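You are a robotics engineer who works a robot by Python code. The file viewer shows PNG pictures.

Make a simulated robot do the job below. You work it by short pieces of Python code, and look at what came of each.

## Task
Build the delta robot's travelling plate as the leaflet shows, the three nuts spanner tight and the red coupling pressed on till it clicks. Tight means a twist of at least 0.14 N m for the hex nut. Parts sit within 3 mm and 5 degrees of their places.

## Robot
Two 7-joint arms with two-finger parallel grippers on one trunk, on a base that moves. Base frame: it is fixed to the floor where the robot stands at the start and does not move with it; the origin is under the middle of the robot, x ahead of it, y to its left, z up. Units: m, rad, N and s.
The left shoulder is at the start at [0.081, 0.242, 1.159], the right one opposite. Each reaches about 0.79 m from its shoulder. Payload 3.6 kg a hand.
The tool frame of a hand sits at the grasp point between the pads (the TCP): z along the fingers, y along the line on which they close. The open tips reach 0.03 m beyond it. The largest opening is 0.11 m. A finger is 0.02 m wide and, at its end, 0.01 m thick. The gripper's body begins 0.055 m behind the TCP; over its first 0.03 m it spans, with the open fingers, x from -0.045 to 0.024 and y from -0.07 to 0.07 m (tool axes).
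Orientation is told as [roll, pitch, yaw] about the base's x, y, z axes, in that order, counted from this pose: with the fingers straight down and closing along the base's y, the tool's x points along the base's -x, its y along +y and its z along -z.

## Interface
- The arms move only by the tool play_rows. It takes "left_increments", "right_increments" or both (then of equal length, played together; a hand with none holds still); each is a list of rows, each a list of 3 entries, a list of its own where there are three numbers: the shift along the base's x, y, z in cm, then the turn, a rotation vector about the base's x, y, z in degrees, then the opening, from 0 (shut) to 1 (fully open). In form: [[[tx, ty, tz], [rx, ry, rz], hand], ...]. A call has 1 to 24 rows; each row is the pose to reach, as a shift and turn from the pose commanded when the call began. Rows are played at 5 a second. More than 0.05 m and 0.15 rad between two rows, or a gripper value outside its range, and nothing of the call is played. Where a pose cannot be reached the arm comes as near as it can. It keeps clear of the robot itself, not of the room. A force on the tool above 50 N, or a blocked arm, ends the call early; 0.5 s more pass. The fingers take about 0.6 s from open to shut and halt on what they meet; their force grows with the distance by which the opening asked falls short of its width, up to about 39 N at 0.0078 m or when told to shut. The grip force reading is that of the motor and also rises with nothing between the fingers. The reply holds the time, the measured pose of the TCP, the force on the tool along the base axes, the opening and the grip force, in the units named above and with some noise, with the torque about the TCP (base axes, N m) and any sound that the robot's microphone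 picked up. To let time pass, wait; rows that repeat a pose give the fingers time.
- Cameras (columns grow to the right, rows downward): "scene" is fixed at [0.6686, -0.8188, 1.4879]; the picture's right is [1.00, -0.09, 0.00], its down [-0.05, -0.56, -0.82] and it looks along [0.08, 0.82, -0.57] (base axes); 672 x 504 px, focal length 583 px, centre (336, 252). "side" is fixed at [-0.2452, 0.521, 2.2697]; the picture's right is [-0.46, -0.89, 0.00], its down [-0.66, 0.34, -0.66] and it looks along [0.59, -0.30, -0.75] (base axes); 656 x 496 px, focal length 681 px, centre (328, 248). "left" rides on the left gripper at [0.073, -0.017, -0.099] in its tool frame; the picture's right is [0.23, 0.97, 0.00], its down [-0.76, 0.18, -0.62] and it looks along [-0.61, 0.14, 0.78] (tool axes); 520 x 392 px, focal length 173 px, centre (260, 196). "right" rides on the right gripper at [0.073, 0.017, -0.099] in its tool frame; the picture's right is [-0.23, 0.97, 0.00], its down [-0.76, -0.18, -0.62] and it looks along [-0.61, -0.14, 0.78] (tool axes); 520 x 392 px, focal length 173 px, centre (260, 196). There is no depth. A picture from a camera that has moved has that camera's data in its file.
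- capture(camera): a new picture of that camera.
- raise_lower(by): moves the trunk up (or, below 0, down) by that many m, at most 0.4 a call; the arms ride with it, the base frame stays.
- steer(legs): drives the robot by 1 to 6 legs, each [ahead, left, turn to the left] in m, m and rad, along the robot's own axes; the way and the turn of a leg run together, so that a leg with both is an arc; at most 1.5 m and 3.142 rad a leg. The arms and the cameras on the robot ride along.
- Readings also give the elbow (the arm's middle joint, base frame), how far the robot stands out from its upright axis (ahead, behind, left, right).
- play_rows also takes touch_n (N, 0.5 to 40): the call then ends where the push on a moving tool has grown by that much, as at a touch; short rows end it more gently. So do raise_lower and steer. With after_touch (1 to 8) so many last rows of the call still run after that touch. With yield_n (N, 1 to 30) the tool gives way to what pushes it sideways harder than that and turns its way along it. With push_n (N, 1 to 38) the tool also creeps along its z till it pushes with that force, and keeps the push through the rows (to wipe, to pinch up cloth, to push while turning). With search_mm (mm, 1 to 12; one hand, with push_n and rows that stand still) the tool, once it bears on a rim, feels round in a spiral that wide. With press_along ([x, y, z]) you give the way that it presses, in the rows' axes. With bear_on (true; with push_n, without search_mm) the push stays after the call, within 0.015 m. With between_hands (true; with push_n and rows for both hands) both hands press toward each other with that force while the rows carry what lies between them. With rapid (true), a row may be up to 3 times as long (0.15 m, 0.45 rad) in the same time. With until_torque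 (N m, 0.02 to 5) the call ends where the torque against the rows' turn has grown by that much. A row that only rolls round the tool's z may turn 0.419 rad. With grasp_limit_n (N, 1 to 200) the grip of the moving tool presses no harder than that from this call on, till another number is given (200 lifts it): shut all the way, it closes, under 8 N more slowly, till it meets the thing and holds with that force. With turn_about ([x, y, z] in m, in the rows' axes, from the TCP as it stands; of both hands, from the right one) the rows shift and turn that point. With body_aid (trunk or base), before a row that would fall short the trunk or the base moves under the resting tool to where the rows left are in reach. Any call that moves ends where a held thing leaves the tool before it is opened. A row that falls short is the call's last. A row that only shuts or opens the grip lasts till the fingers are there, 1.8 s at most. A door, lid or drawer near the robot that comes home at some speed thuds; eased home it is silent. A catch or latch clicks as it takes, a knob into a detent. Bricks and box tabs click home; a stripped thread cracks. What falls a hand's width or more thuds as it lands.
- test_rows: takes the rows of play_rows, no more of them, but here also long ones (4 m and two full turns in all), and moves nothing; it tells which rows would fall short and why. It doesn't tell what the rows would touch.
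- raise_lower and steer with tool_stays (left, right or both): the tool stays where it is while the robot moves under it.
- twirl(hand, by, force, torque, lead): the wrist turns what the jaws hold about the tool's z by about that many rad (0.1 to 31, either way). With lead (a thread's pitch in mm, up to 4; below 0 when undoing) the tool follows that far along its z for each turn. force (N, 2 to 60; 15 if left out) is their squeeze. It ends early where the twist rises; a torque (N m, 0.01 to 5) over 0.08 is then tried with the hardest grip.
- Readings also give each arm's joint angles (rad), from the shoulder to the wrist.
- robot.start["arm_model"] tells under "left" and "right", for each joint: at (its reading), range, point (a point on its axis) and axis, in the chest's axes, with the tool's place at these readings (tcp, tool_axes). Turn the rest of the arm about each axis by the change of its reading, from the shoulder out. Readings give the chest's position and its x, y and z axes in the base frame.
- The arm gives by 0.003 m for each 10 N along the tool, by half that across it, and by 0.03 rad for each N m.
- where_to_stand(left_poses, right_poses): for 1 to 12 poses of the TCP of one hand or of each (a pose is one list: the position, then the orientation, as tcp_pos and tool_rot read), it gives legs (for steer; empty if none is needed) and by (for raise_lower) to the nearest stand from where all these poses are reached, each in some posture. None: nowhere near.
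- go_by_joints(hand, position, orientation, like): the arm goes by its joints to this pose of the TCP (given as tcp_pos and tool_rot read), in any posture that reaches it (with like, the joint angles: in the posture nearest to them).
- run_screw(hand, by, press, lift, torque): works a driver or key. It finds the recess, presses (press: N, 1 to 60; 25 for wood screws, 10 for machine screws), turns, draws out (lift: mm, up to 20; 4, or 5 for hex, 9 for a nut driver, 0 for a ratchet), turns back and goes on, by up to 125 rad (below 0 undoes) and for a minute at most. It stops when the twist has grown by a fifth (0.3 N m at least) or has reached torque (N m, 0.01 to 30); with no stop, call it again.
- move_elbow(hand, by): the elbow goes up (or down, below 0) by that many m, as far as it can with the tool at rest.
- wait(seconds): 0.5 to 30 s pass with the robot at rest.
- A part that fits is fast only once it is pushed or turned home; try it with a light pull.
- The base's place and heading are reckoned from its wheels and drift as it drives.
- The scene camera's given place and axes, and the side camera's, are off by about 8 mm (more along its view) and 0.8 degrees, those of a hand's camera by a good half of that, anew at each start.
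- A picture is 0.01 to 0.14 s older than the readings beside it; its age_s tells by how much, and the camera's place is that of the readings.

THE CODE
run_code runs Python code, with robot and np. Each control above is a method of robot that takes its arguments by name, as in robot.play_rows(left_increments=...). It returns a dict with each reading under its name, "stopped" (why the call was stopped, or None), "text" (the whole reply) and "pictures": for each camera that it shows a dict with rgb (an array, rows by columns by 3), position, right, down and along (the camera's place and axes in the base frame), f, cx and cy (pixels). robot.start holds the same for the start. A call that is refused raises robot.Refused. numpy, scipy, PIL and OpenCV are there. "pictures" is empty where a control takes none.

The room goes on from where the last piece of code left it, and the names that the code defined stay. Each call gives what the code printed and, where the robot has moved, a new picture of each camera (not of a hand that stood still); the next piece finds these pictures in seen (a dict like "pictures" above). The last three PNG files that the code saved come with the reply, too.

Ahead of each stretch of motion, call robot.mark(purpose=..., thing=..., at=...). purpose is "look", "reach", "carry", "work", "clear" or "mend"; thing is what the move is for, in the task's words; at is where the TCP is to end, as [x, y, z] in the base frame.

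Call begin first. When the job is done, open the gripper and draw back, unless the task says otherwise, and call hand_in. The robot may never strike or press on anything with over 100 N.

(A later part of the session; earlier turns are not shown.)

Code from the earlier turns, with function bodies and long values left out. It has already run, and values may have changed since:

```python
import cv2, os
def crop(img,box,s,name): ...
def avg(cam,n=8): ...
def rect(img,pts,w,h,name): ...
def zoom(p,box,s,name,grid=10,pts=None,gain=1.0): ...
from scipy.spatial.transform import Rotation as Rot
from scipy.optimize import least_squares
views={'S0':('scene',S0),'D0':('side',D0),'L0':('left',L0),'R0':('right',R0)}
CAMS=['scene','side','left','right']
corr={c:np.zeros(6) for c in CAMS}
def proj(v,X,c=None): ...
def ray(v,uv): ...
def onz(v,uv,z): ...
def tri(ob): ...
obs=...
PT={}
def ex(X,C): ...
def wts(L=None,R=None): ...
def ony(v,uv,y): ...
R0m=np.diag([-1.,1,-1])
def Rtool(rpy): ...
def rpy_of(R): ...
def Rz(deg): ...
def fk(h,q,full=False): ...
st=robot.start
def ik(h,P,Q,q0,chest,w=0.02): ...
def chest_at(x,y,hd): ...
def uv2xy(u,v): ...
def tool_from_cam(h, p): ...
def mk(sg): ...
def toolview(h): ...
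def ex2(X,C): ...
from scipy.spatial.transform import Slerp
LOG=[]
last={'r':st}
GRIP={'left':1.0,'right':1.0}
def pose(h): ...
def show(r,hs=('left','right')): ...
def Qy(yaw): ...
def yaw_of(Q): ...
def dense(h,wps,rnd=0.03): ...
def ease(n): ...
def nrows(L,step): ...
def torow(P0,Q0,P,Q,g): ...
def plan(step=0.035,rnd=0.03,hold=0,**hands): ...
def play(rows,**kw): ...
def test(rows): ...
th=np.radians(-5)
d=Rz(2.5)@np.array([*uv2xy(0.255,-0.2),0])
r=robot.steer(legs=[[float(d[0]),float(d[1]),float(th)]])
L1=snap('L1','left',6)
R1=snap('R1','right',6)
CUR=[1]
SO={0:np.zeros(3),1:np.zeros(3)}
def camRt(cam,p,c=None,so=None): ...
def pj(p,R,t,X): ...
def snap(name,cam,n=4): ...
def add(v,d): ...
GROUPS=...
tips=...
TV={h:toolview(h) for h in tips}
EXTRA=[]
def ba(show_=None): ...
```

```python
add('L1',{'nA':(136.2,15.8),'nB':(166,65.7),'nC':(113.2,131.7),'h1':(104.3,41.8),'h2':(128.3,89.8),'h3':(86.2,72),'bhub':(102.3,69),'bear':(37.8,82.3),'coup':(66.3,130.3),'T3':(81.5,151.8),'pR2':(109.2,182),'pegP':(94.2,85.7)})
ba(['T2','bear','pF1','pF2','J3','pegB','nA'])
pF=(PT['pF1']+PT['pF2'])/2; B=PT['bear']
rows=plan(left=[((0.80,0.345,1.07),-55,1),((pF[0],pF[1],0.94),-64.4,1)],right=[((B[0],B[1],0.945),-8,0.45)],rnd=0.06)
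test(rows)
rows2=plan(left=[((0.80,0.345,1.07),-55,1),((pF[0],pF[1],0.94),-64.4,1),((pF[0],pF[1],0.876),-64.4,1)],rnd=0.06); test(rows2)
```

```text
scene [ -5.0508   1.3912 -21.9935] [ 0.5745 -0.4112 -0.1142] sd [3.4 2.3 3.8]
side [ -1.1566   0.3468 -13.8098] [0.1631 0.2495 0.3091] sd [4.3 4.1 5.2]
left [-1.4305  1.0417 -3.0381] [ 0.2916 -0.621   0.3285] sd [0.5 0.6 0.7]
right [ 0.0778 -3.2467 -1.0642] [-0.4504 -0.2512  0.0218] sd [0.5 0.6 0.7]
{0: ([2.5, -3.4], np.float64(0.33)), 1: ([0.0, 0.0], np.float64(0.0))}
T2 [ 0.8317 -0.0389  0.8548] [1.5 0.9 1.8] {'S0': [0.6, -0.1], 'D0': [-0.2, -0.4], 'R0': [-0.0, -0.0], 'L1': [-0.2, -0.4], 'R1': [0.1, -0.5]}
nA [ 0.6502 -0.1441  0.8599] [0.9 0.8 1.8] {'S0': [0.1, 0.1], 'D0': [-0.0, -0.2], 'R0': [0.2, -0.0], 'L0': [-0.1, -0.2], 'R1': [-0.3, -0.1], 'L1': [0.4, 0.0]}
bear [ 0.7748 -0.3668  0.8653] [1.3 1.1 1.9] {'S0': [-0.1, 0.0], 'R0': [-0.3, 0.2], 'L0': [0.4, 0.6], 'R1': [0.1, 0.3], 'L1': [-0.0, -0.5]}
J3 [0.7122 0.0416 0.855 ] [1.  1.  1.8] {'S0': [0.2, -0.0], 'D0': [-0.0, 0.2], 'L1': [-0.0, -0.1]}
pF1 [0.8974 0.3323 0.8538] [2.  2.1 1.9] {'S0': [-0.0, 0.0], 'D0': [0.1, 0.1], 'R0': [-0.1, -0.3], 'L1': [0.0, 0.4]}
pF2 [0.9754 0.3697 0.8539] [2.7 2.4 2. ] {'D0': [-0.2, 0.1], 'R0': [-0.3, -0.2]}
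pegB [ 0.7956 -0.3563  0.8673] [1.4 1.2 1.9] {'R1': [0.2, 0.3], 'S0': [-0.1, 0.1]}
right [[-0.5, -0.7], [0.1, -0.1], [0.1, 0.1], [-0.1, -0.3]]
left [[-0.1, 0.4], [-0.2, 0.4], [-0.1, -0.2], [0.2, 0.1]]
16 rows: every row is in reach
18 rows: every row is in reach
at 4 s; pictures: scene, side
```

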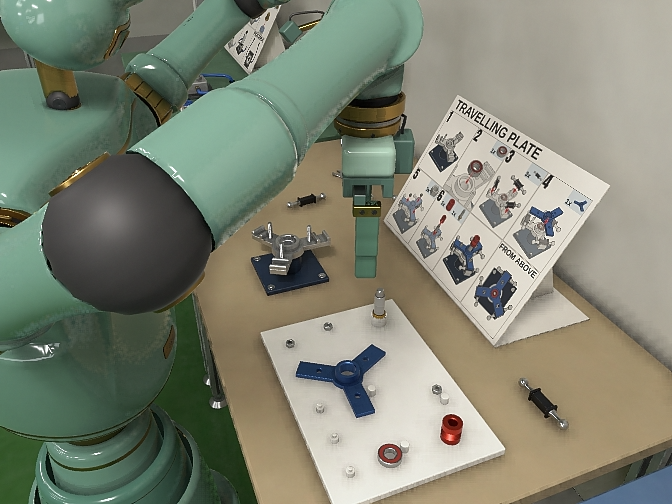

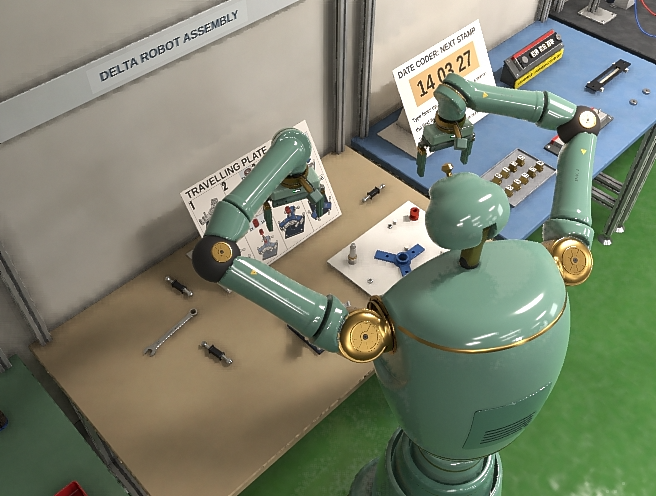

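```python
def tuv(X): return (Rz(-16.8)@np.array(X))[:2]
for v,uv in [('D0',(135,276)),('D0',(150,268)),('D0',(60,325)),('R0',(450,226)),('R0',(500,212)),('S0',(410,155)),('S0',(640,325)),('L1',(420,198))]: print(v,uv,tuv(onz(v,uv,0.846)))
print('pinF',tuv(pF),tuv(PT['pF2']))
for o in [{'S0':(457,94),'D0':(179,192)},{'S0':(383,220),'D0':(229,293),'L1':(313.5,154.5)}]: print(tuv(tri(o)),tri(o))
# width of the gripper body from the hand camera
def ontx(h,uv,x):
    t,d=ray(TV[h],uv); return t+d*(x-t[0])/d[0]
for uv in [(28,355),(480,370),(108,248),(140,205),(418,288),(95,235),(110,213)]: print(uv,ontx('left',uv,0.024),ontx('left',uv,0.012))
```

```text
D0 (135, 276) [1.1134 0.1278]
D0 (150, 268) [1.1087 0.0823]
D0 (60, 325) [1.11   0.3564]
R0 (450, 226) [1.1144 0.1396]
R0 (500, 212) [1.1112 0.2849]
S0 (410, 155) [1.1046 0.2658]
S0 (640, 325) [ 1.1481 -0.487 ]
L1 (420, 198) [1.0956 0.3223]
pinF [0.9979 0.0654] [1.0406 0.072 ]
[ 1.0418 -0.0195] [1.003  0.2824 1.1103]
[ 0.8898 -0.0183] [0.8571 0.2396 0.8482]
(28, 355) [ 0.024  -0.0505 -0.0955] [ 0.012  -0.0582 -0.094 ]
(480, 370) [ 0.024   0.0507 -0.0945] [ 0.012   0.0674 -0.0927]
(108, 248) [ 0.024  -0.0515 -0.0732] [ 0.012  -0.0594 -0.0663]
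(140, 205) [ 0.024  -0.0523 -0.0552] [ 0.012  -0.0604 -0.0439]
(418, 288) [ 0.024   0.0489 -0.0742] [ 0.012   0.0651 -0.0675]
(95, 235) [ 0.024  -0.0572 -0.0697] [ 0.012  -0.0665 -0.0619]
(110, 213) [ 0.024  -0.0588 -0.0608] [ 0.012  -0.0685 -0.0508]
at 4 s; pictures: none, as the robot has not moved
```

```python
robot.mark(purpose='reach',thing='far ball pin (left hand) and bearing (right hand)',at=[float(pF[0]),float(pF[1]),0.878])
r=play(rows)
print(r['chest position'])
L2=snap('L2','left');R2=snap('R2','right')
zoom(L2,(150,40,400,230),6,'a.png',10,pts=[proj('L2',X) for X in PT.values()],gain=1.3)
zoom(R2,(170,40,420,230),6,'b.png',10,pts=[proj('R2',X) for X in PT.values()])
```

```text
t 8.8 stopped None
  left [0.9353, 0.35, 0.9411] [  0.    0.1 -64.6] F [0.0, 0.3, 0.6] T [0.02, -0.02, 0.0] gap 0.11 0.1 q [ 1.65  0.87 -1.49  0.77  2.12 -1.87 -0.56]
  right [0.7759, -0.3663, 0.945] [-0.2  0.3 -7.8] F [0.1, 0.2, -0.5] T [-0.02, -0.03, 0.01] gap 0.0502 0.0 q [ 1.91  0.75 -1.87  1.83 -1.99  1.64 -2.53]
  | left joints allow a turn about the tool's z of: [2.443, -3.665]
  | right joints allow a turn about the tool's z of: [5.934, -0.524]
[0.3672, -0.1249, 1.1619]
at 9 s; pictures: scene, right, left, side, a.png, b.png
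```

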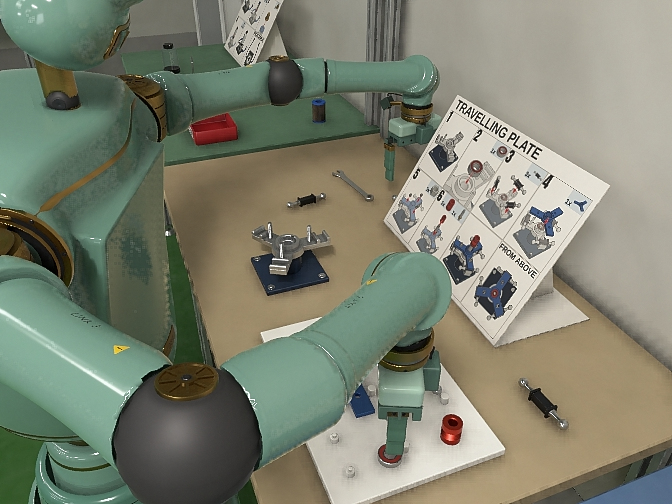

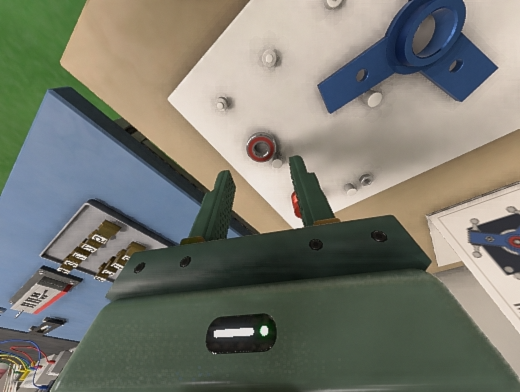

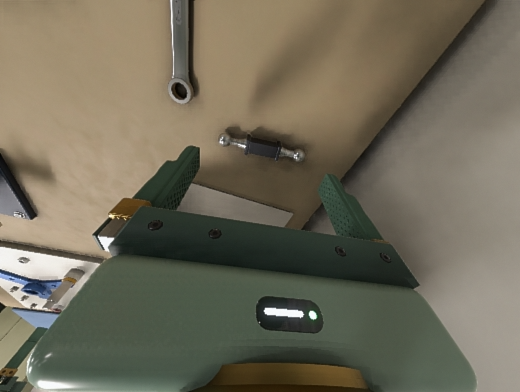

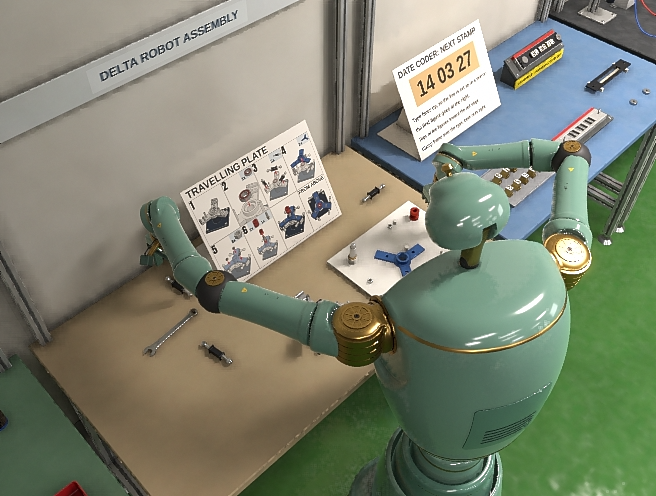

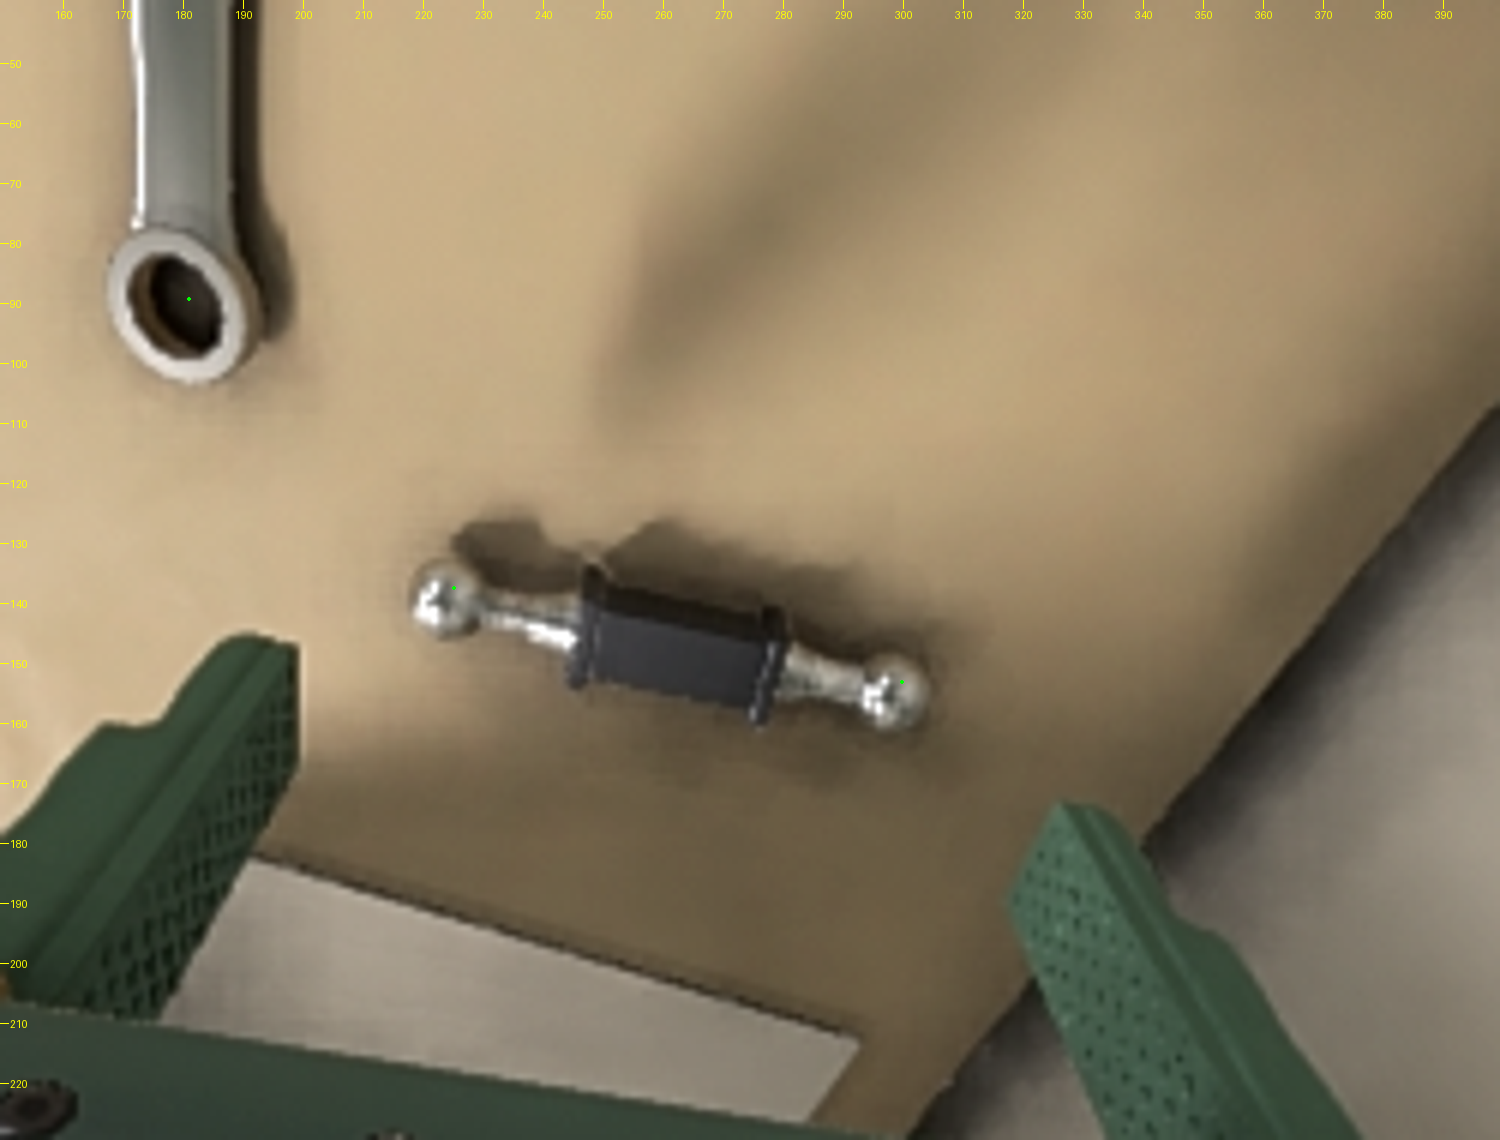

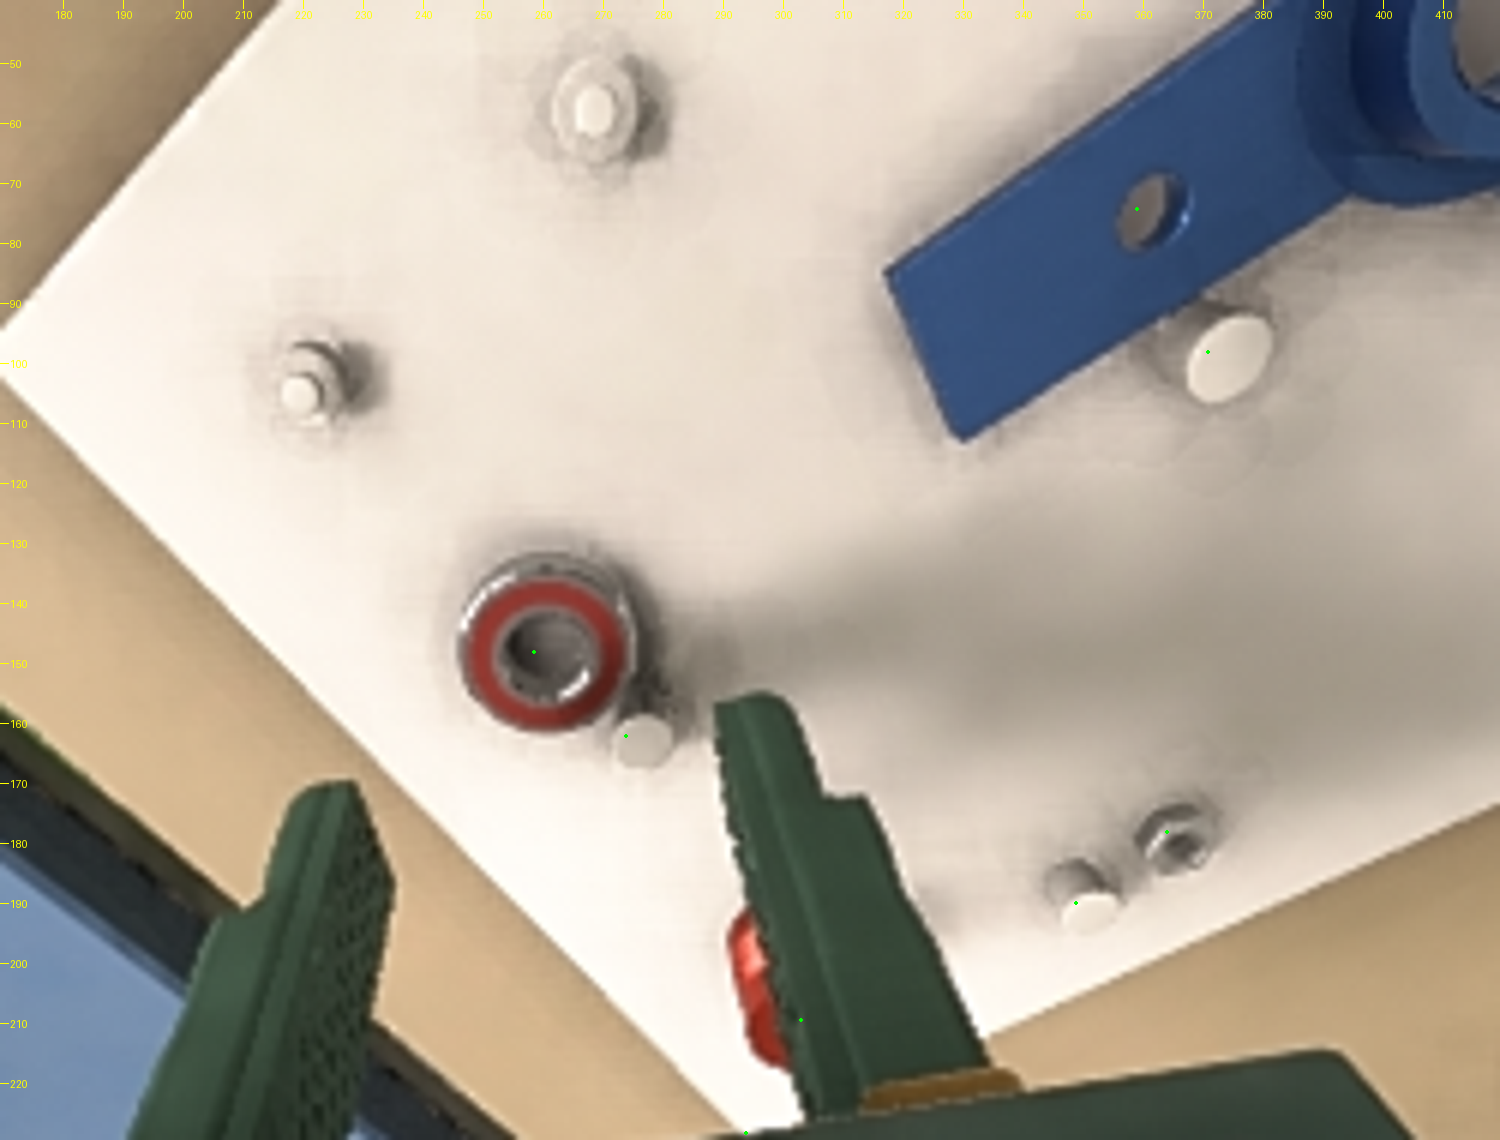

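```python
print(pose('left')[0],rpy_of(pose('left')[1]),pose('right')[0],rpy_of(pose('right')[1]))
zoom(R2,(380,0,520,120),9,'a.png',10,pts=[proj('R2',X) for X in PT.values()],gain=1.3)
zoom(L2,(0,140,130,340),6,'b.png',10,pts=[proj('L2',X) for X in PT.values()],gain=1.2)
zoom(L2,(205,115,320,175),13,'c.png',10,gain=1.8)
```

```text
[0.9349 0.3511 0.9403] [ 0.0016 -0.0026 -1.1253] [ 0.7759 -0.3653  0.9451] [-0.0024  0.0023 -0.1388]
at 9 s; pictures: a.png, b.png, c.png
```

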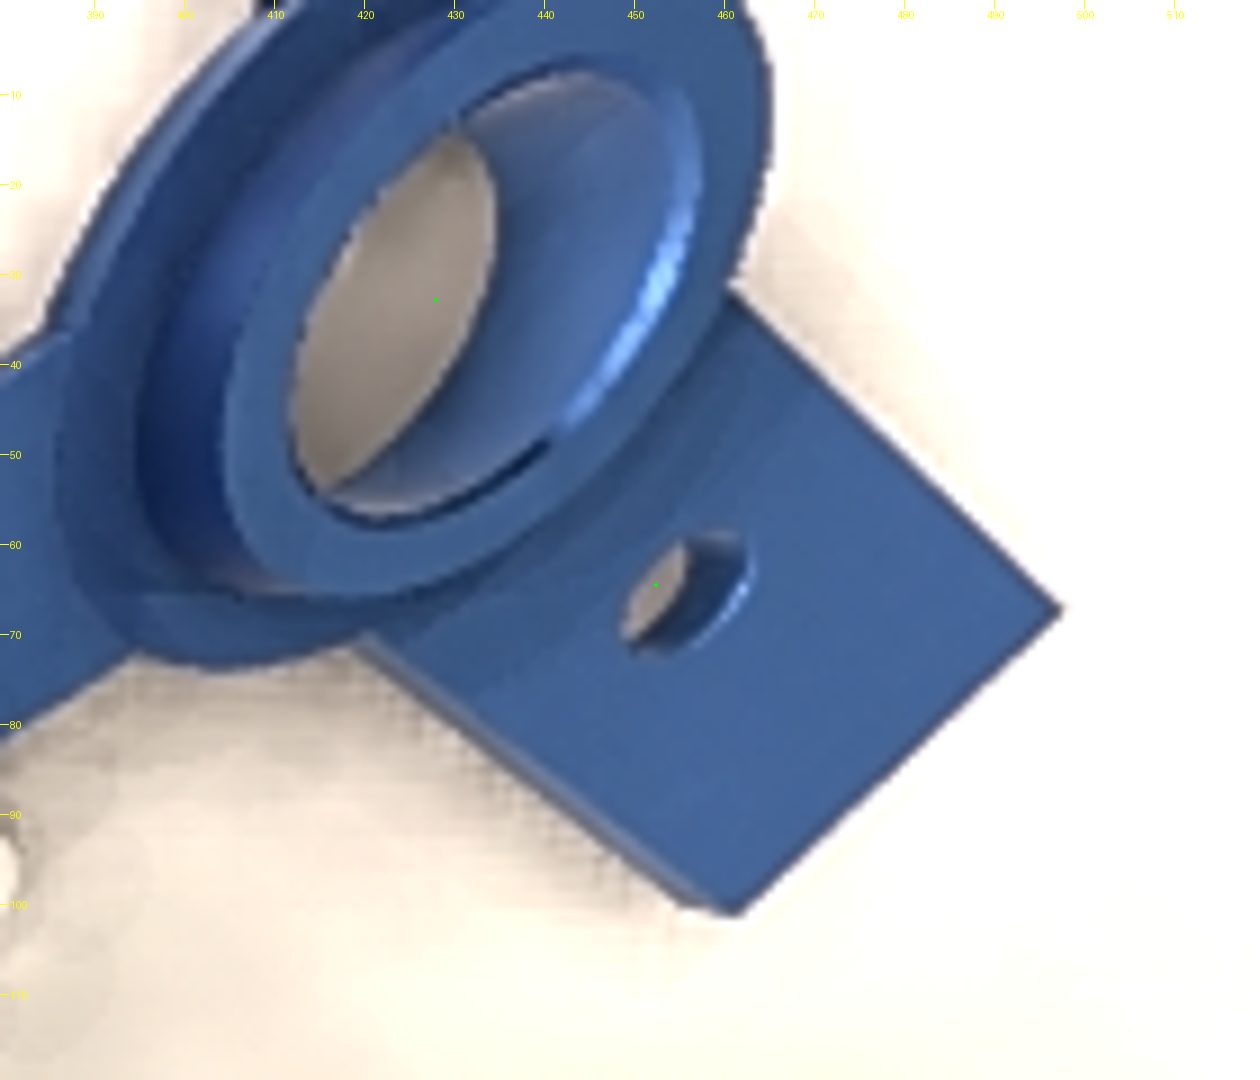

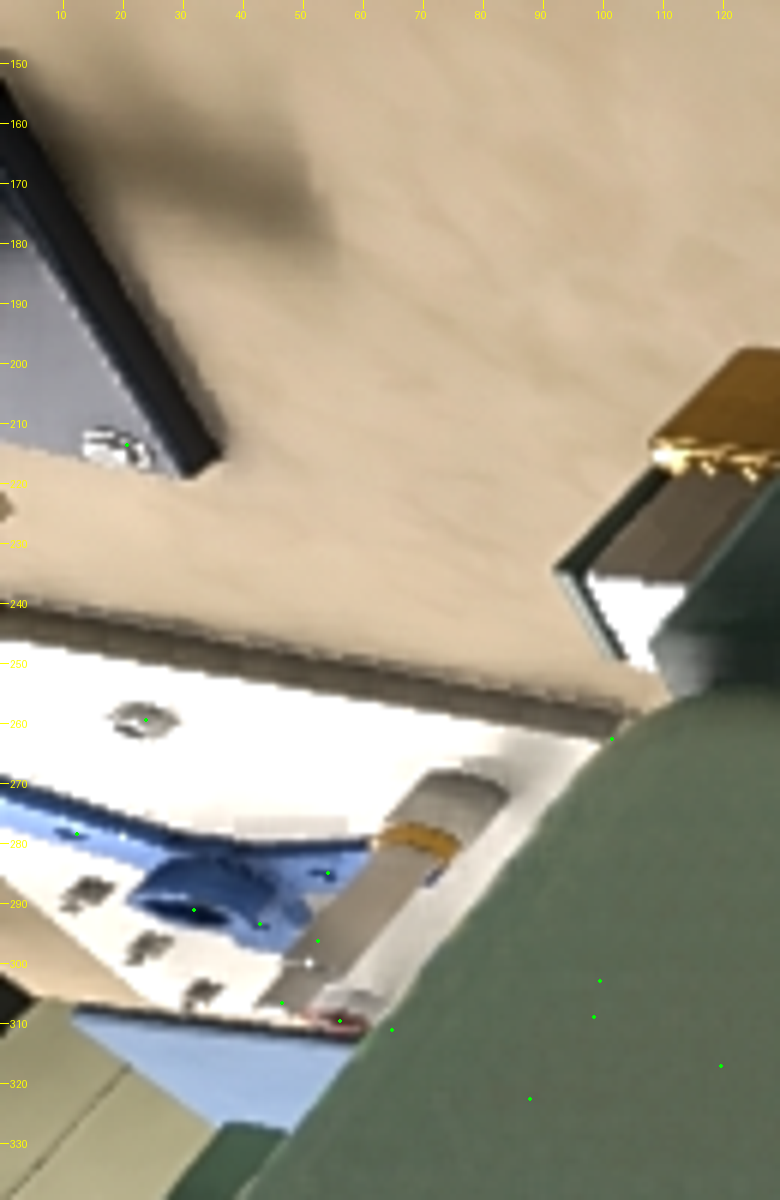

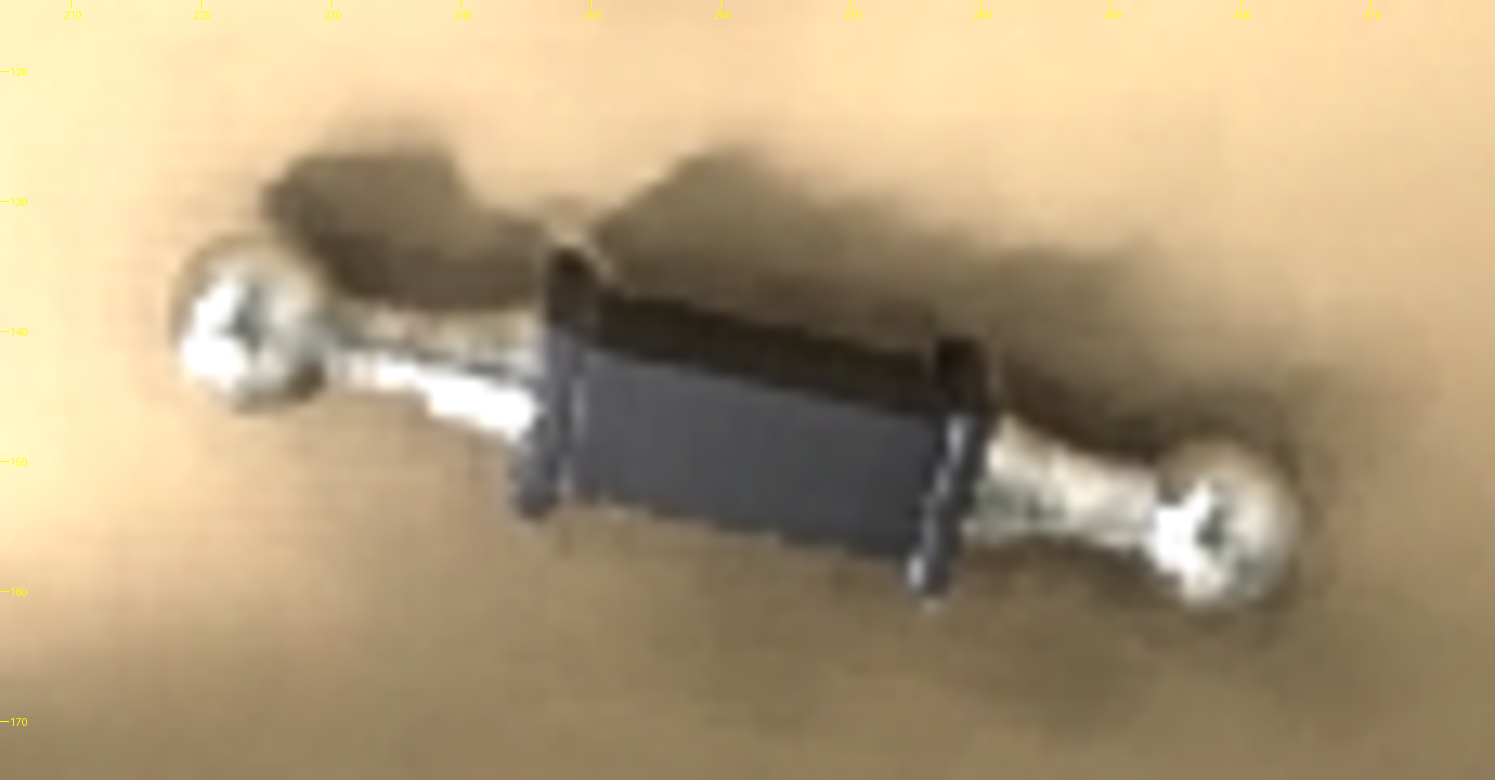

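```python
add('L2',{'pF1':(223.7,139.4),'pF2':(298.0,154.8),'ring':(179,90.3),'J3':(18.8,214),'nB':(23.3,259.4),'h2':(53.3,285),'h1':(11.3,278.4)})
add('R2',{'bear':(260.5,148.8),'pegB':(276.7,163),'pegP':(374.3,99.2),'h3':(362,74.7),'nC':(365.5,179.5),'pegC':(351.2,191.5),'h2':(455.8,65.6)})
ba()
def circ(v,uvs,z):
    X=np.array([onz(v,uv,z) for uv in uvs]); A=np.c_[2*X[:,:2],np.ones(len(X))]; s=np.linalg.lstsq(A,(X[:,:2]**2).sum(1),rcond=None)[0]
    return np.array([s[0],s[1],z]),np.sqrt(s[2]+s[0]**2+s[1]**2)
def ring3(c,r,n=36): a=np.linspace(0,2*np.pi,n,endpoint=False); return np.array(c)+r*np.c_[np.cos(a),np.sin(a),0*a]
B=PT['bear']
zoom(R2,(235,120,295,175),18,'a.png',10,pts=list(proj('R2',ring3(B,0.016)))+list(proj('R2',ring3(B,0.0075)))+list(proj('R2',ring3(B-[0,0,.009],0.016))),gain=1.1)
zf=PT['pF1'][2]
def L2p(X,Y): return (205+X/13-.5,115+Y/13-.5)
for nm,(X,Y),z in [('sl top near L',(590,348),zf+.0065),('sl top near R',(940,420),zf+.0065),('sl top far L',(562,500),zf+.0065),('sl top far R',(910,562),zf+.0065),('ear far L',(530,520),zf+.0065),('ear far R',(930,605),zf+.0065),('sl bot near L',(600,285),zf-.0065),('ear bot near L',(570,250),zf-.0065),('ear bot near R',(960,338),zf-.0065)]:
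    q=onz('L2',L2p(X,Y),z)-(PT['pF1']+PT['pF2'])/2; d=PT['pF2']-PT['pF1']; print(nm,1000*Rz(-np.degrees(np.arctan2(d[1],d[0])))@q)
print(np.linalg.norm(d),np.degrees(np.arctan2(d[1],d[0])))
```

```text
scene [ -5.0704   0.2527 -17.1607] [ 0.6696 -0.4598 -0.3212] sd [2.5 2.  1.9]
side [ 0.3538  0.9128 -8.3594] [0.1956 0.1615 0.2501] sd [4.  4.1 2.6]
left [-1.6899  0.9457 -3.7643] [ 0.1888 -0.5289  0.183 ] sd [0.4 0.4 0.8]
right [-0.6708 -3.8272 -0.4104] [-0.608   0.0538  0.0583] sd [0.4 0.4 0.7]
{0: ([3.4, -4.9], np.float64(0.31)), 1: ([0.0, 0.0], np.float64(0.0))}
T1 [ 0.6031 -0.109   0.8575] [0.7 0.9 0.9] {'S0': [-0.1, 0.1], 'D0': [-0.8, 0.0], 'R0': [0.1, -0.0], 'L0': [-0.9, 0.2]}
T2 [ 0.8318 -0.0386  0.8575] [0.9 0.7 0.9] {'S0': [0.6, 0.0], 'D0': [-0.2, -0.4], 'R0': [0.0, -0.1], 'L1': [-0.3, -0.3], 'R1': [0.2, -0.4]}
T3 [ 0.9294 -0.3625  0.8579] [0.8 0.7 0.9] {'S0': [0.2, 0.1], 'D0': [-0.2, 0.3], 'L0': [0.5, -0.2], 'R1': [0.2, 0.2], 'L1': [-0.4, -0.4]}
nA [ 0.6514 -0.1439  0.8622] [0.5 0.6 0.8] {'S0': [0.1, 0.2], 'D0': [0.0, -0.2], 'R0': [0.2, 0.1], 'L0': [-0.1, -0.2], 'R1': [-0.1, -0.2], 'L1': [0.2, 0.1]}
nB [ 0.7141 -0.1074  0.8618] [0.5 0.6 0.7] {'S0': [0.2, 0.1], 'D0': [0.0, -0.2], 'R0': [-0.1, -0.2], 'L0': [0.3, 0.3], 'R1': [0.0, -0.1], 'L1': [0.1, -0.2], 'L2': [-0.2, 0.3]}
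nC [ 0.8619 -0.2573  0.862 ] [0.7 0.5 0.8] {'S0': [0.3, 0.1], 'D0': [-0.0, -0.1], 'R0': [-0.3, -0.2], 'L0': [-0.1, -0.1], 'R1': [0.4, 0.3], 'L1': [-0.1, -0.2], 'R2': [0.1, -0.2]}
h1 [ 0.6936 -0.2094  0.8658] [0.5 0.6 0.7] {'S0': [-0.1, -0.1], 'D0': [-0.1, 0.1], 'R0': [-0.1, -0.5], 'L0': [0.3, 0.1], 'R1': [0.1, 0.2], 'L1': [-0.2, -0.1], 'L2': [0.1, 0.3]}
h2 [ 0.7658 -0.1909  0.8658] [0.5 0.5 0.7] {'S0': [0.0, 0.1], 'D0': [-0.2, 0.0], 'R0': [-0.3, 0.4], 'L0': [0.2, -0.2], 'R1': [0.1, 0.2], 'L1': [-0.1, -0.0], 'L2': [0.2, 0.3], 'R2': [-0.0, -0.2]}
h3 [ 0.7453 -0.2623  0.8659] [0.5 0.4 0.8] {'S0': [-0.0, 0.0], 'D0': [-0.1, 0.1], 'R0': [-0.3, -0.0], 'L0': [0.1, 0.0], 'R1': [0.2, -0.1], 'L1': [-0.0, -0.2], 'R2': [-0.0, 0.1]}
bhub [ 0.7347 -0.2211  0.8769] [0.6 0.6 0.9] {'S0': [-0.1, 0.0], 'D0': [0.3, 0.1], 'R1': [0.3, 0.3], 'L1': [0.0, -0.0]}
shaft [ 0.7976 -0.1014  0.9266] [0.7 1.  1.2] {'S0': [-0.0, 0.2], 'D0': [0.5, 0.3], 'R0': [-0.1, 0.1], 'R1': [0.9, 0.3]}
coup [ 0.8617 -0.339   0.8885] [0.7 0.6 0.9] {'S0': [-0.0, 0.1], 'D0': [0.1, 0.1], 'L0': [0.0, 0.3], 'R1': [0.6, 0.1], 'L1': [-0.1, -0.1]}
bear [ 0.7757 -0.3648  0.8676] [0.6 0.5 0.9] {'S0': [-0.3, -0.0], 'R0': [-0.2, 0.2], 'L0': [0.7, 0.4], 'R1': [0.2, 0.2], 'L1': [0.1, -0.7], 'R2': [-0.2, 0.2]}
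pR1 [ 0.9941 -0.2474  0.8567] [1.  1.1 1.1] {'S0': [-0.1, -0.7], 'D0': [0.3, -0.2], 'R1': [-0.3, 0.3]}
pR2 [ 1.0216 -0.3291  0.8571] [0.9 0.7 0.8] {'S0': [-0.1, 0.0], 'D0': [0.1, -0.3], 'L0': [-0.1, -0.2], 'R1': [0.5, 0.1], 'L1': [-0.1, 0.1]}
J0 [0.6188 0.0124 0.8577] [0.8 0.9 0.8] {'S0': [0.0, 0.1], 'D0': [0.0, -0.2], 'L0': [0.2, -0.2]}
J1 [0.5902 0.1061 0.8574] [0.8 0.9 0.9] {'S0': [-0.0, -0.1], 'D0': [0.1, -0.2], 'R0': [0.1, -0.0]}
J3 [0.7124 0.0415 0.8577] [0.5 0.7 0.7] {'S0': [0.0, -0.0], 'D0': [-0.0, 0.3], 'L1': [-0.0, -0.1], 'L2': [0.1, 0.1]}
pM1 [0.6556 0.3175 0.8573] [0.8 0.9 0.9] {'S0': [-0.0, -0.1], 'R0': [0.0, -0.8], 'L0': [0.1, -0.3], 'L1': [-0.2, 0.3]}
pM2 [0.7317 0.3547 0.8571] [0.8 0.8 0.9] {'S0': [-0.5, -0.3], 'R0': [-0.2, -0.0], 'L0': [-0.2, 0.7], 'D0': [-0.0, 0.3], 'L1': [-0.0, 0.2]}
pF1 [0.8966 0.331  0.8574] [0.5 0.6 0.9] {'S0': [0.1, 0.1], 'D0': [0.0, -0.1], 'R0': [-0.3, -0.5], 'L1': [-0.1, 0.8], 'L2': [-0.1, -0.3]}
pF2 [0.9735 0.3681 0.8575] [0.7 0.6 1. ] {'D0': [-0.1, 0.1], 'R0': [-0.8, -0.5], 'L2': [0.1, -0.0]}
ring [0.8399 0.3443 0.8545] [0.5 0.5 1. ] {'S0': [-0.0, 0.2], 'D0': [-0.0, 0.1], 'R0': [-0.1, 0.3], 'L1': [0.1, 0.3], 'L2': [-0.1, -0.1]}
J2 [0.6835 0.1351 0.8576] [0.7 0.8 0.9] {'L1': [-0.1, -0.1], 'L0': [0.1, 0.1]}
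pegB [ 0.7968 -0.3537  0.8694] [0.7 0.7 0.9] {'R1': [0.6, 0.3], 'S0': [-0.1, -0.3], 'R2': [-0.4, 0.0]}
pegC [ 0.8677 -0.2779  0.8697] [0.8 0.7 0.9] {'R1': [0.4, 0.5], 'S0': [0.0, -0.1], 'R2': [-0.2, -0.3]}
pegP [ 0.767  -0.2541  0.8697] [0.5 0.5 0.8] {'R1': [0.8, 0.1], 'S0': [0.1, -0.0], 'L1': [-0.0, -0.0], 'R2': [-0.2, -0.1]}
right [[-1.0, -0.6], [-0.3, 0.1], [0.4, 0.2], [0.1, -0.2]]
left [[0.4, 0.3], [0.2, 0.1], [-0.3, -0.1], [-0.0, 0.1]]
sl top near L [-14.4967   6.2964   6.4707]
sl top near R [14.9562  6.4903  6.4707]
sl top far L [-14.4651  -7.2172   6.4707]
sl top far R [15.9232 -6.4238  6.4707]
ear far L [-16.8256  -9.6049   6.4707]
ear far R [ 18.7208 -10.0095   6.4707]
sl bot near L [-14.356    6.8454  -6.5293]
ear bot near L [-17.3841   9.2382  -6.5293]
ear bot near R [17.0528  8.9775 -6.5293]
0.0853412966068186 25.715275893057004
at 9 s; pictures: a.png
```

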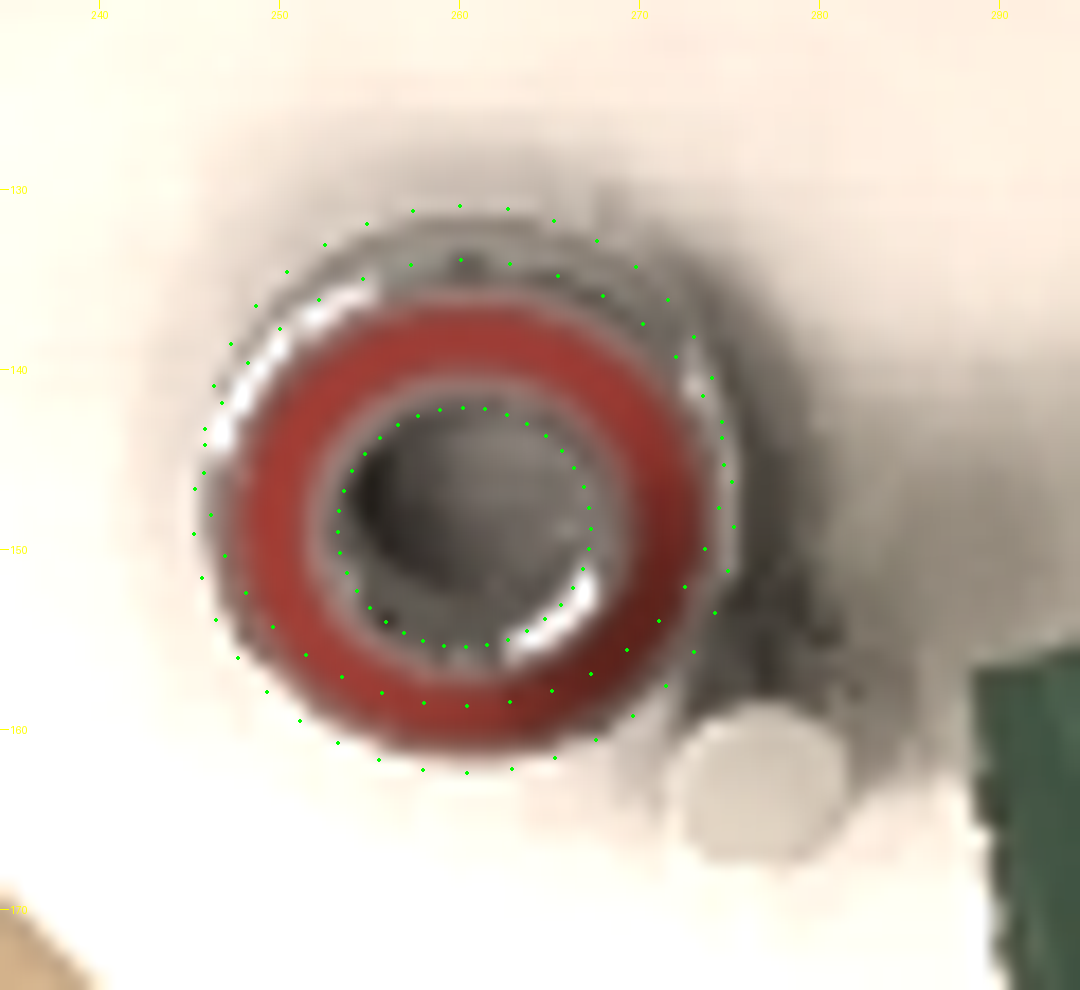

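```python
pF=(PT['pF1']+PT['pF2'])/2; B=PT['bear'].copy()
robot.mark(purpose='reach',thing='far ball pin (left hand) and bearing (right hand)',at=[float(pF[0]),float(pF[1]),0.8825])
rows=plan(left=[((pF[0],pF[1],0.8825),-64.3,1)],right=[((B[0],B[1],0.893),-8,0.40)],step=0.014)
r=play(rows)
for h in('left','right'): P,Q=pose(h); print(h,P,np.degrees(rpy_of(Q)))
L3=snap('L3','left');R3=snap('R3','right')
zoom(L3,(160,100,360,220),7,'a.png',10,pts=[proj('L3',X) for X in PT.values()],gain=1.5)
zoom(R3,(200,120,330,220),10,'b.png',10,pts=list(proj('R3',ring3(B,0.016)))+list(proj('R3',ring3(B,0.0075))),gain=1.2)
```

```text
t 11.0 stopped None
  left [0.9361, 0.3483, 0.8824] [  0.    0.1 -64.6] F [0.1, 0.0, 0.4] T [0.01, 0.01, 0.01] gap 0.11 0.1 q [ 1.53  0.83 -1.47  0.7   2.05 -1.72 -0.65]
  right [0.7749, -0.3656, 0.8925] [ 0.1 -0.1 -7.7] F [-0.2, 0.6, 0.1] T [0.01, 0.01, 0.0] gap 0.0441 0.1 q [ 1.8   0.74 -1.89  1.81 -2.05  1.53 -2.48]
  | left joints allow a turn about the tool's z of: [2.269, -3.84]
  | right joints allow a turn about the tool's z of: [5.934, -0.524]
left [0.9353 0.3495 0.8822] [ -0.083   -0.0185 -64.4551]
right [ 0.7744 -0.3656  0.8924] [ 0.1139 -0.1585 -7.897 ]
at 11 s; pictures: scene, right, left, side, a.png, b.png
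```

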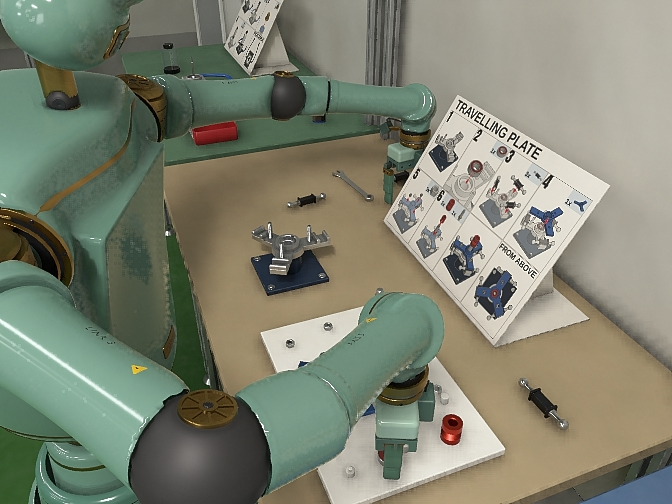

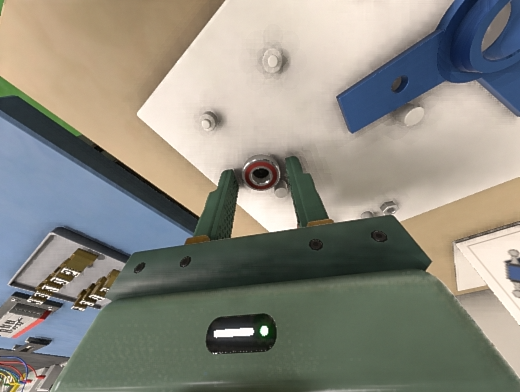

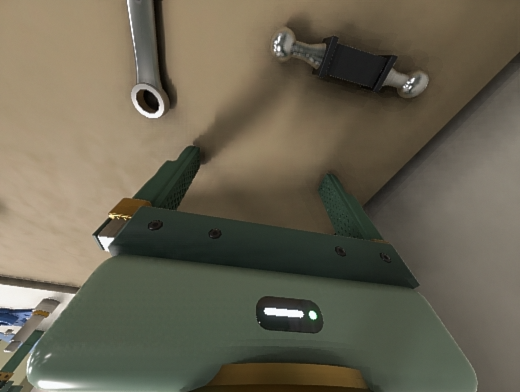

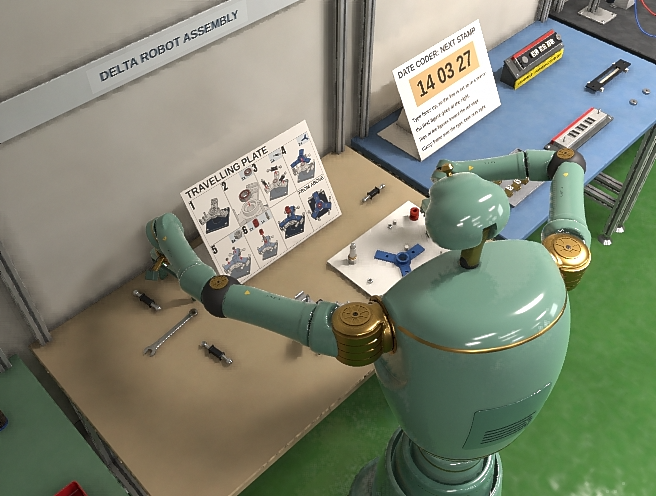

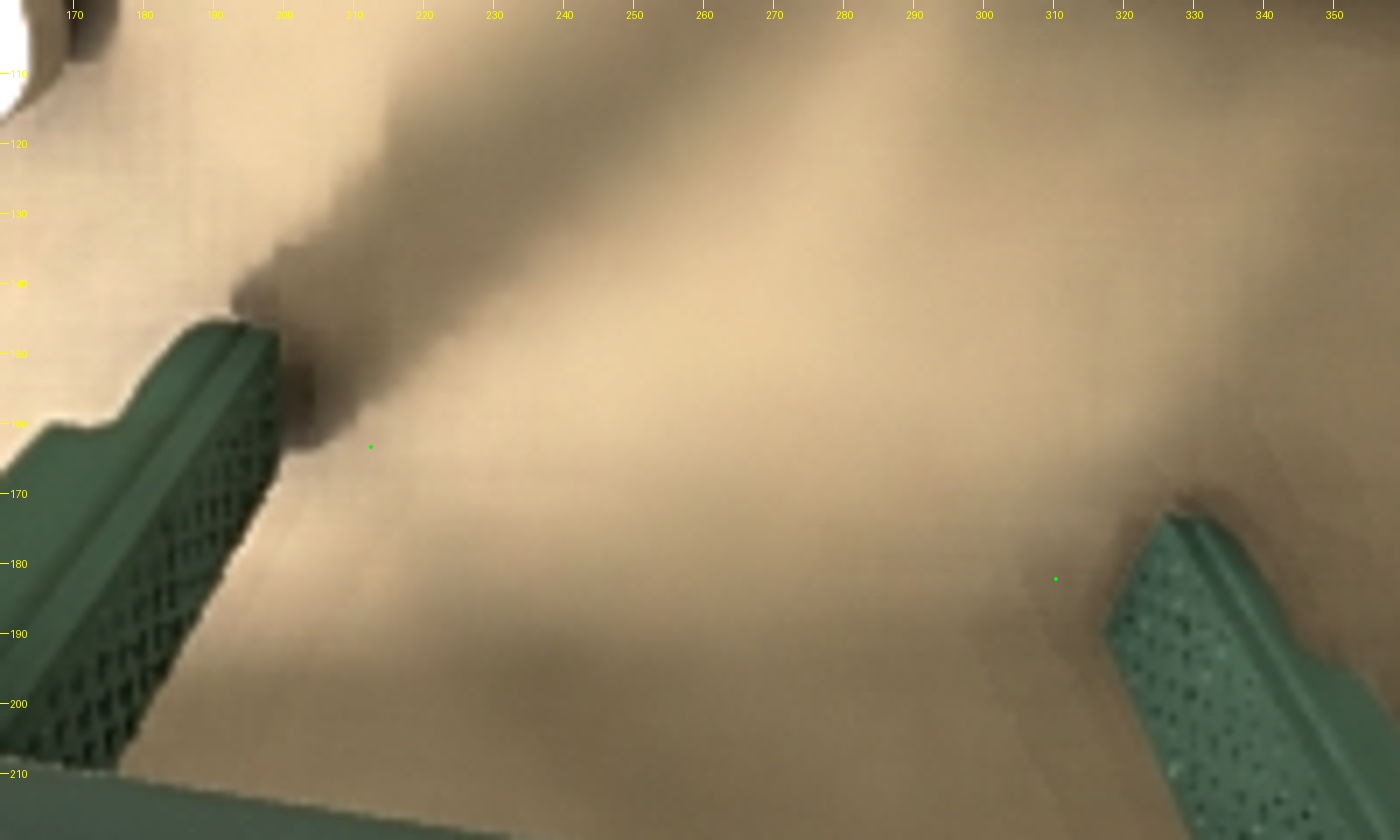

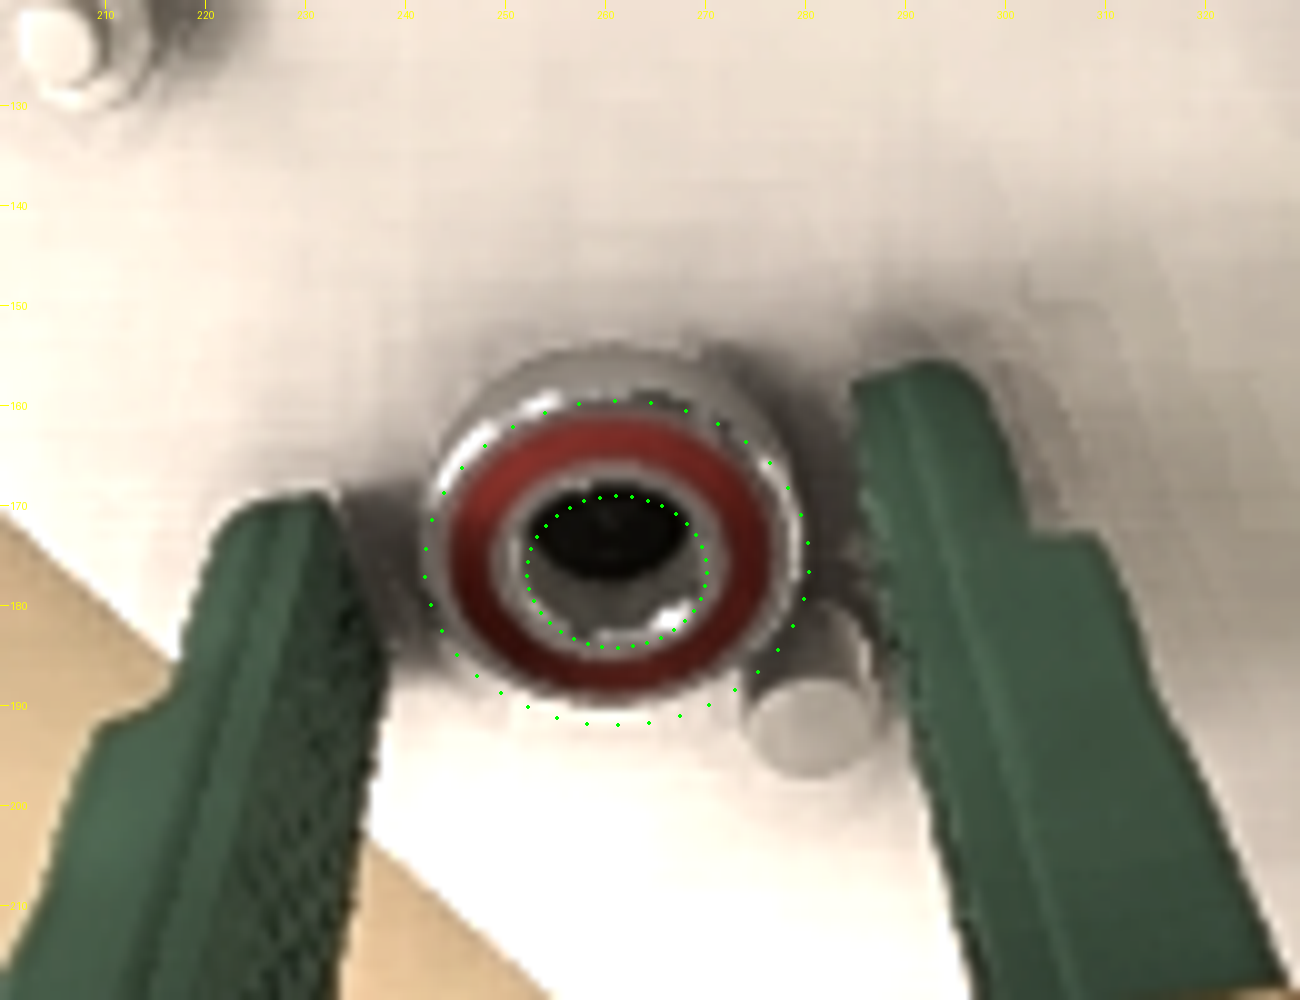

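```python
print(r['text'])
D3=snap('D3','side')
zoom(L3,(250,10,450,120),7,'a.png',10,gain=1.5)
zoom(D3,(115,270,240,375),9,'b.png',10,pts=[proj('D3',X) for X in PT.values()])
zoom(L3,(110,0,200,130),9,'c.png',10,pts=[proj('L3',X) for X in PT.values()],gain=1.2)
```

```text
time_s: 11.0
left_tcp_pos: [0.9361, 0.3483, 0.8824]
left_tool_rot: [0.0, 0.001, -1.128]
left_contact_force: [0.1, 0.0, 0.4]
left_ft_torque: [0.01, 0.01, 0.01]
left_finger_gap: 0.11
left_finger_force: 0.1
left_joint angles: [1.534, 0.833, -1.468, 0.698, 2.047, -1.721, -0.653]
left_elbow: [0.6523, 0.3045, 1.1165]
right_tcp_pos: [0.7749, -0.3656, 0.8925]
right_tool_rot: [0.001, -0.001, -0.135]
right_contact_force: [-0.2, 0.6, 0.1]
right_ft_torque: [0.01, 0.01, 0.0]
right_finger_gap: 0.0441
right_finger_force: 0.1
right_joint angles: [1.799, 0.745, -1.89, 1.813, -2.047, 1.529, -2.475]
right_elbow: [0.5961, -0.5797, 1.1674]
left joints allow a turn about the tool's z of: [2.269, -3.84]
right joints allow a turn about the tool's z of: [5.934, -0.524]
trunk travel left (down, up): [-0.276, 0.487]
robot x, y, heading: [0.3046, -0.1197, -0.086]
stands out: [0.653, 0.322, 0.601, 0.505]
chest position: [0.3672, -0.1249, 1.1619]
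chest axes: [[0.9817, -0.0847, -0.1708], [0.086, 0.9963, -0.0001], [0.1702, -0.0146, 0.9853]]
at 11 s; pictures: a.png, b.png, c.png
```

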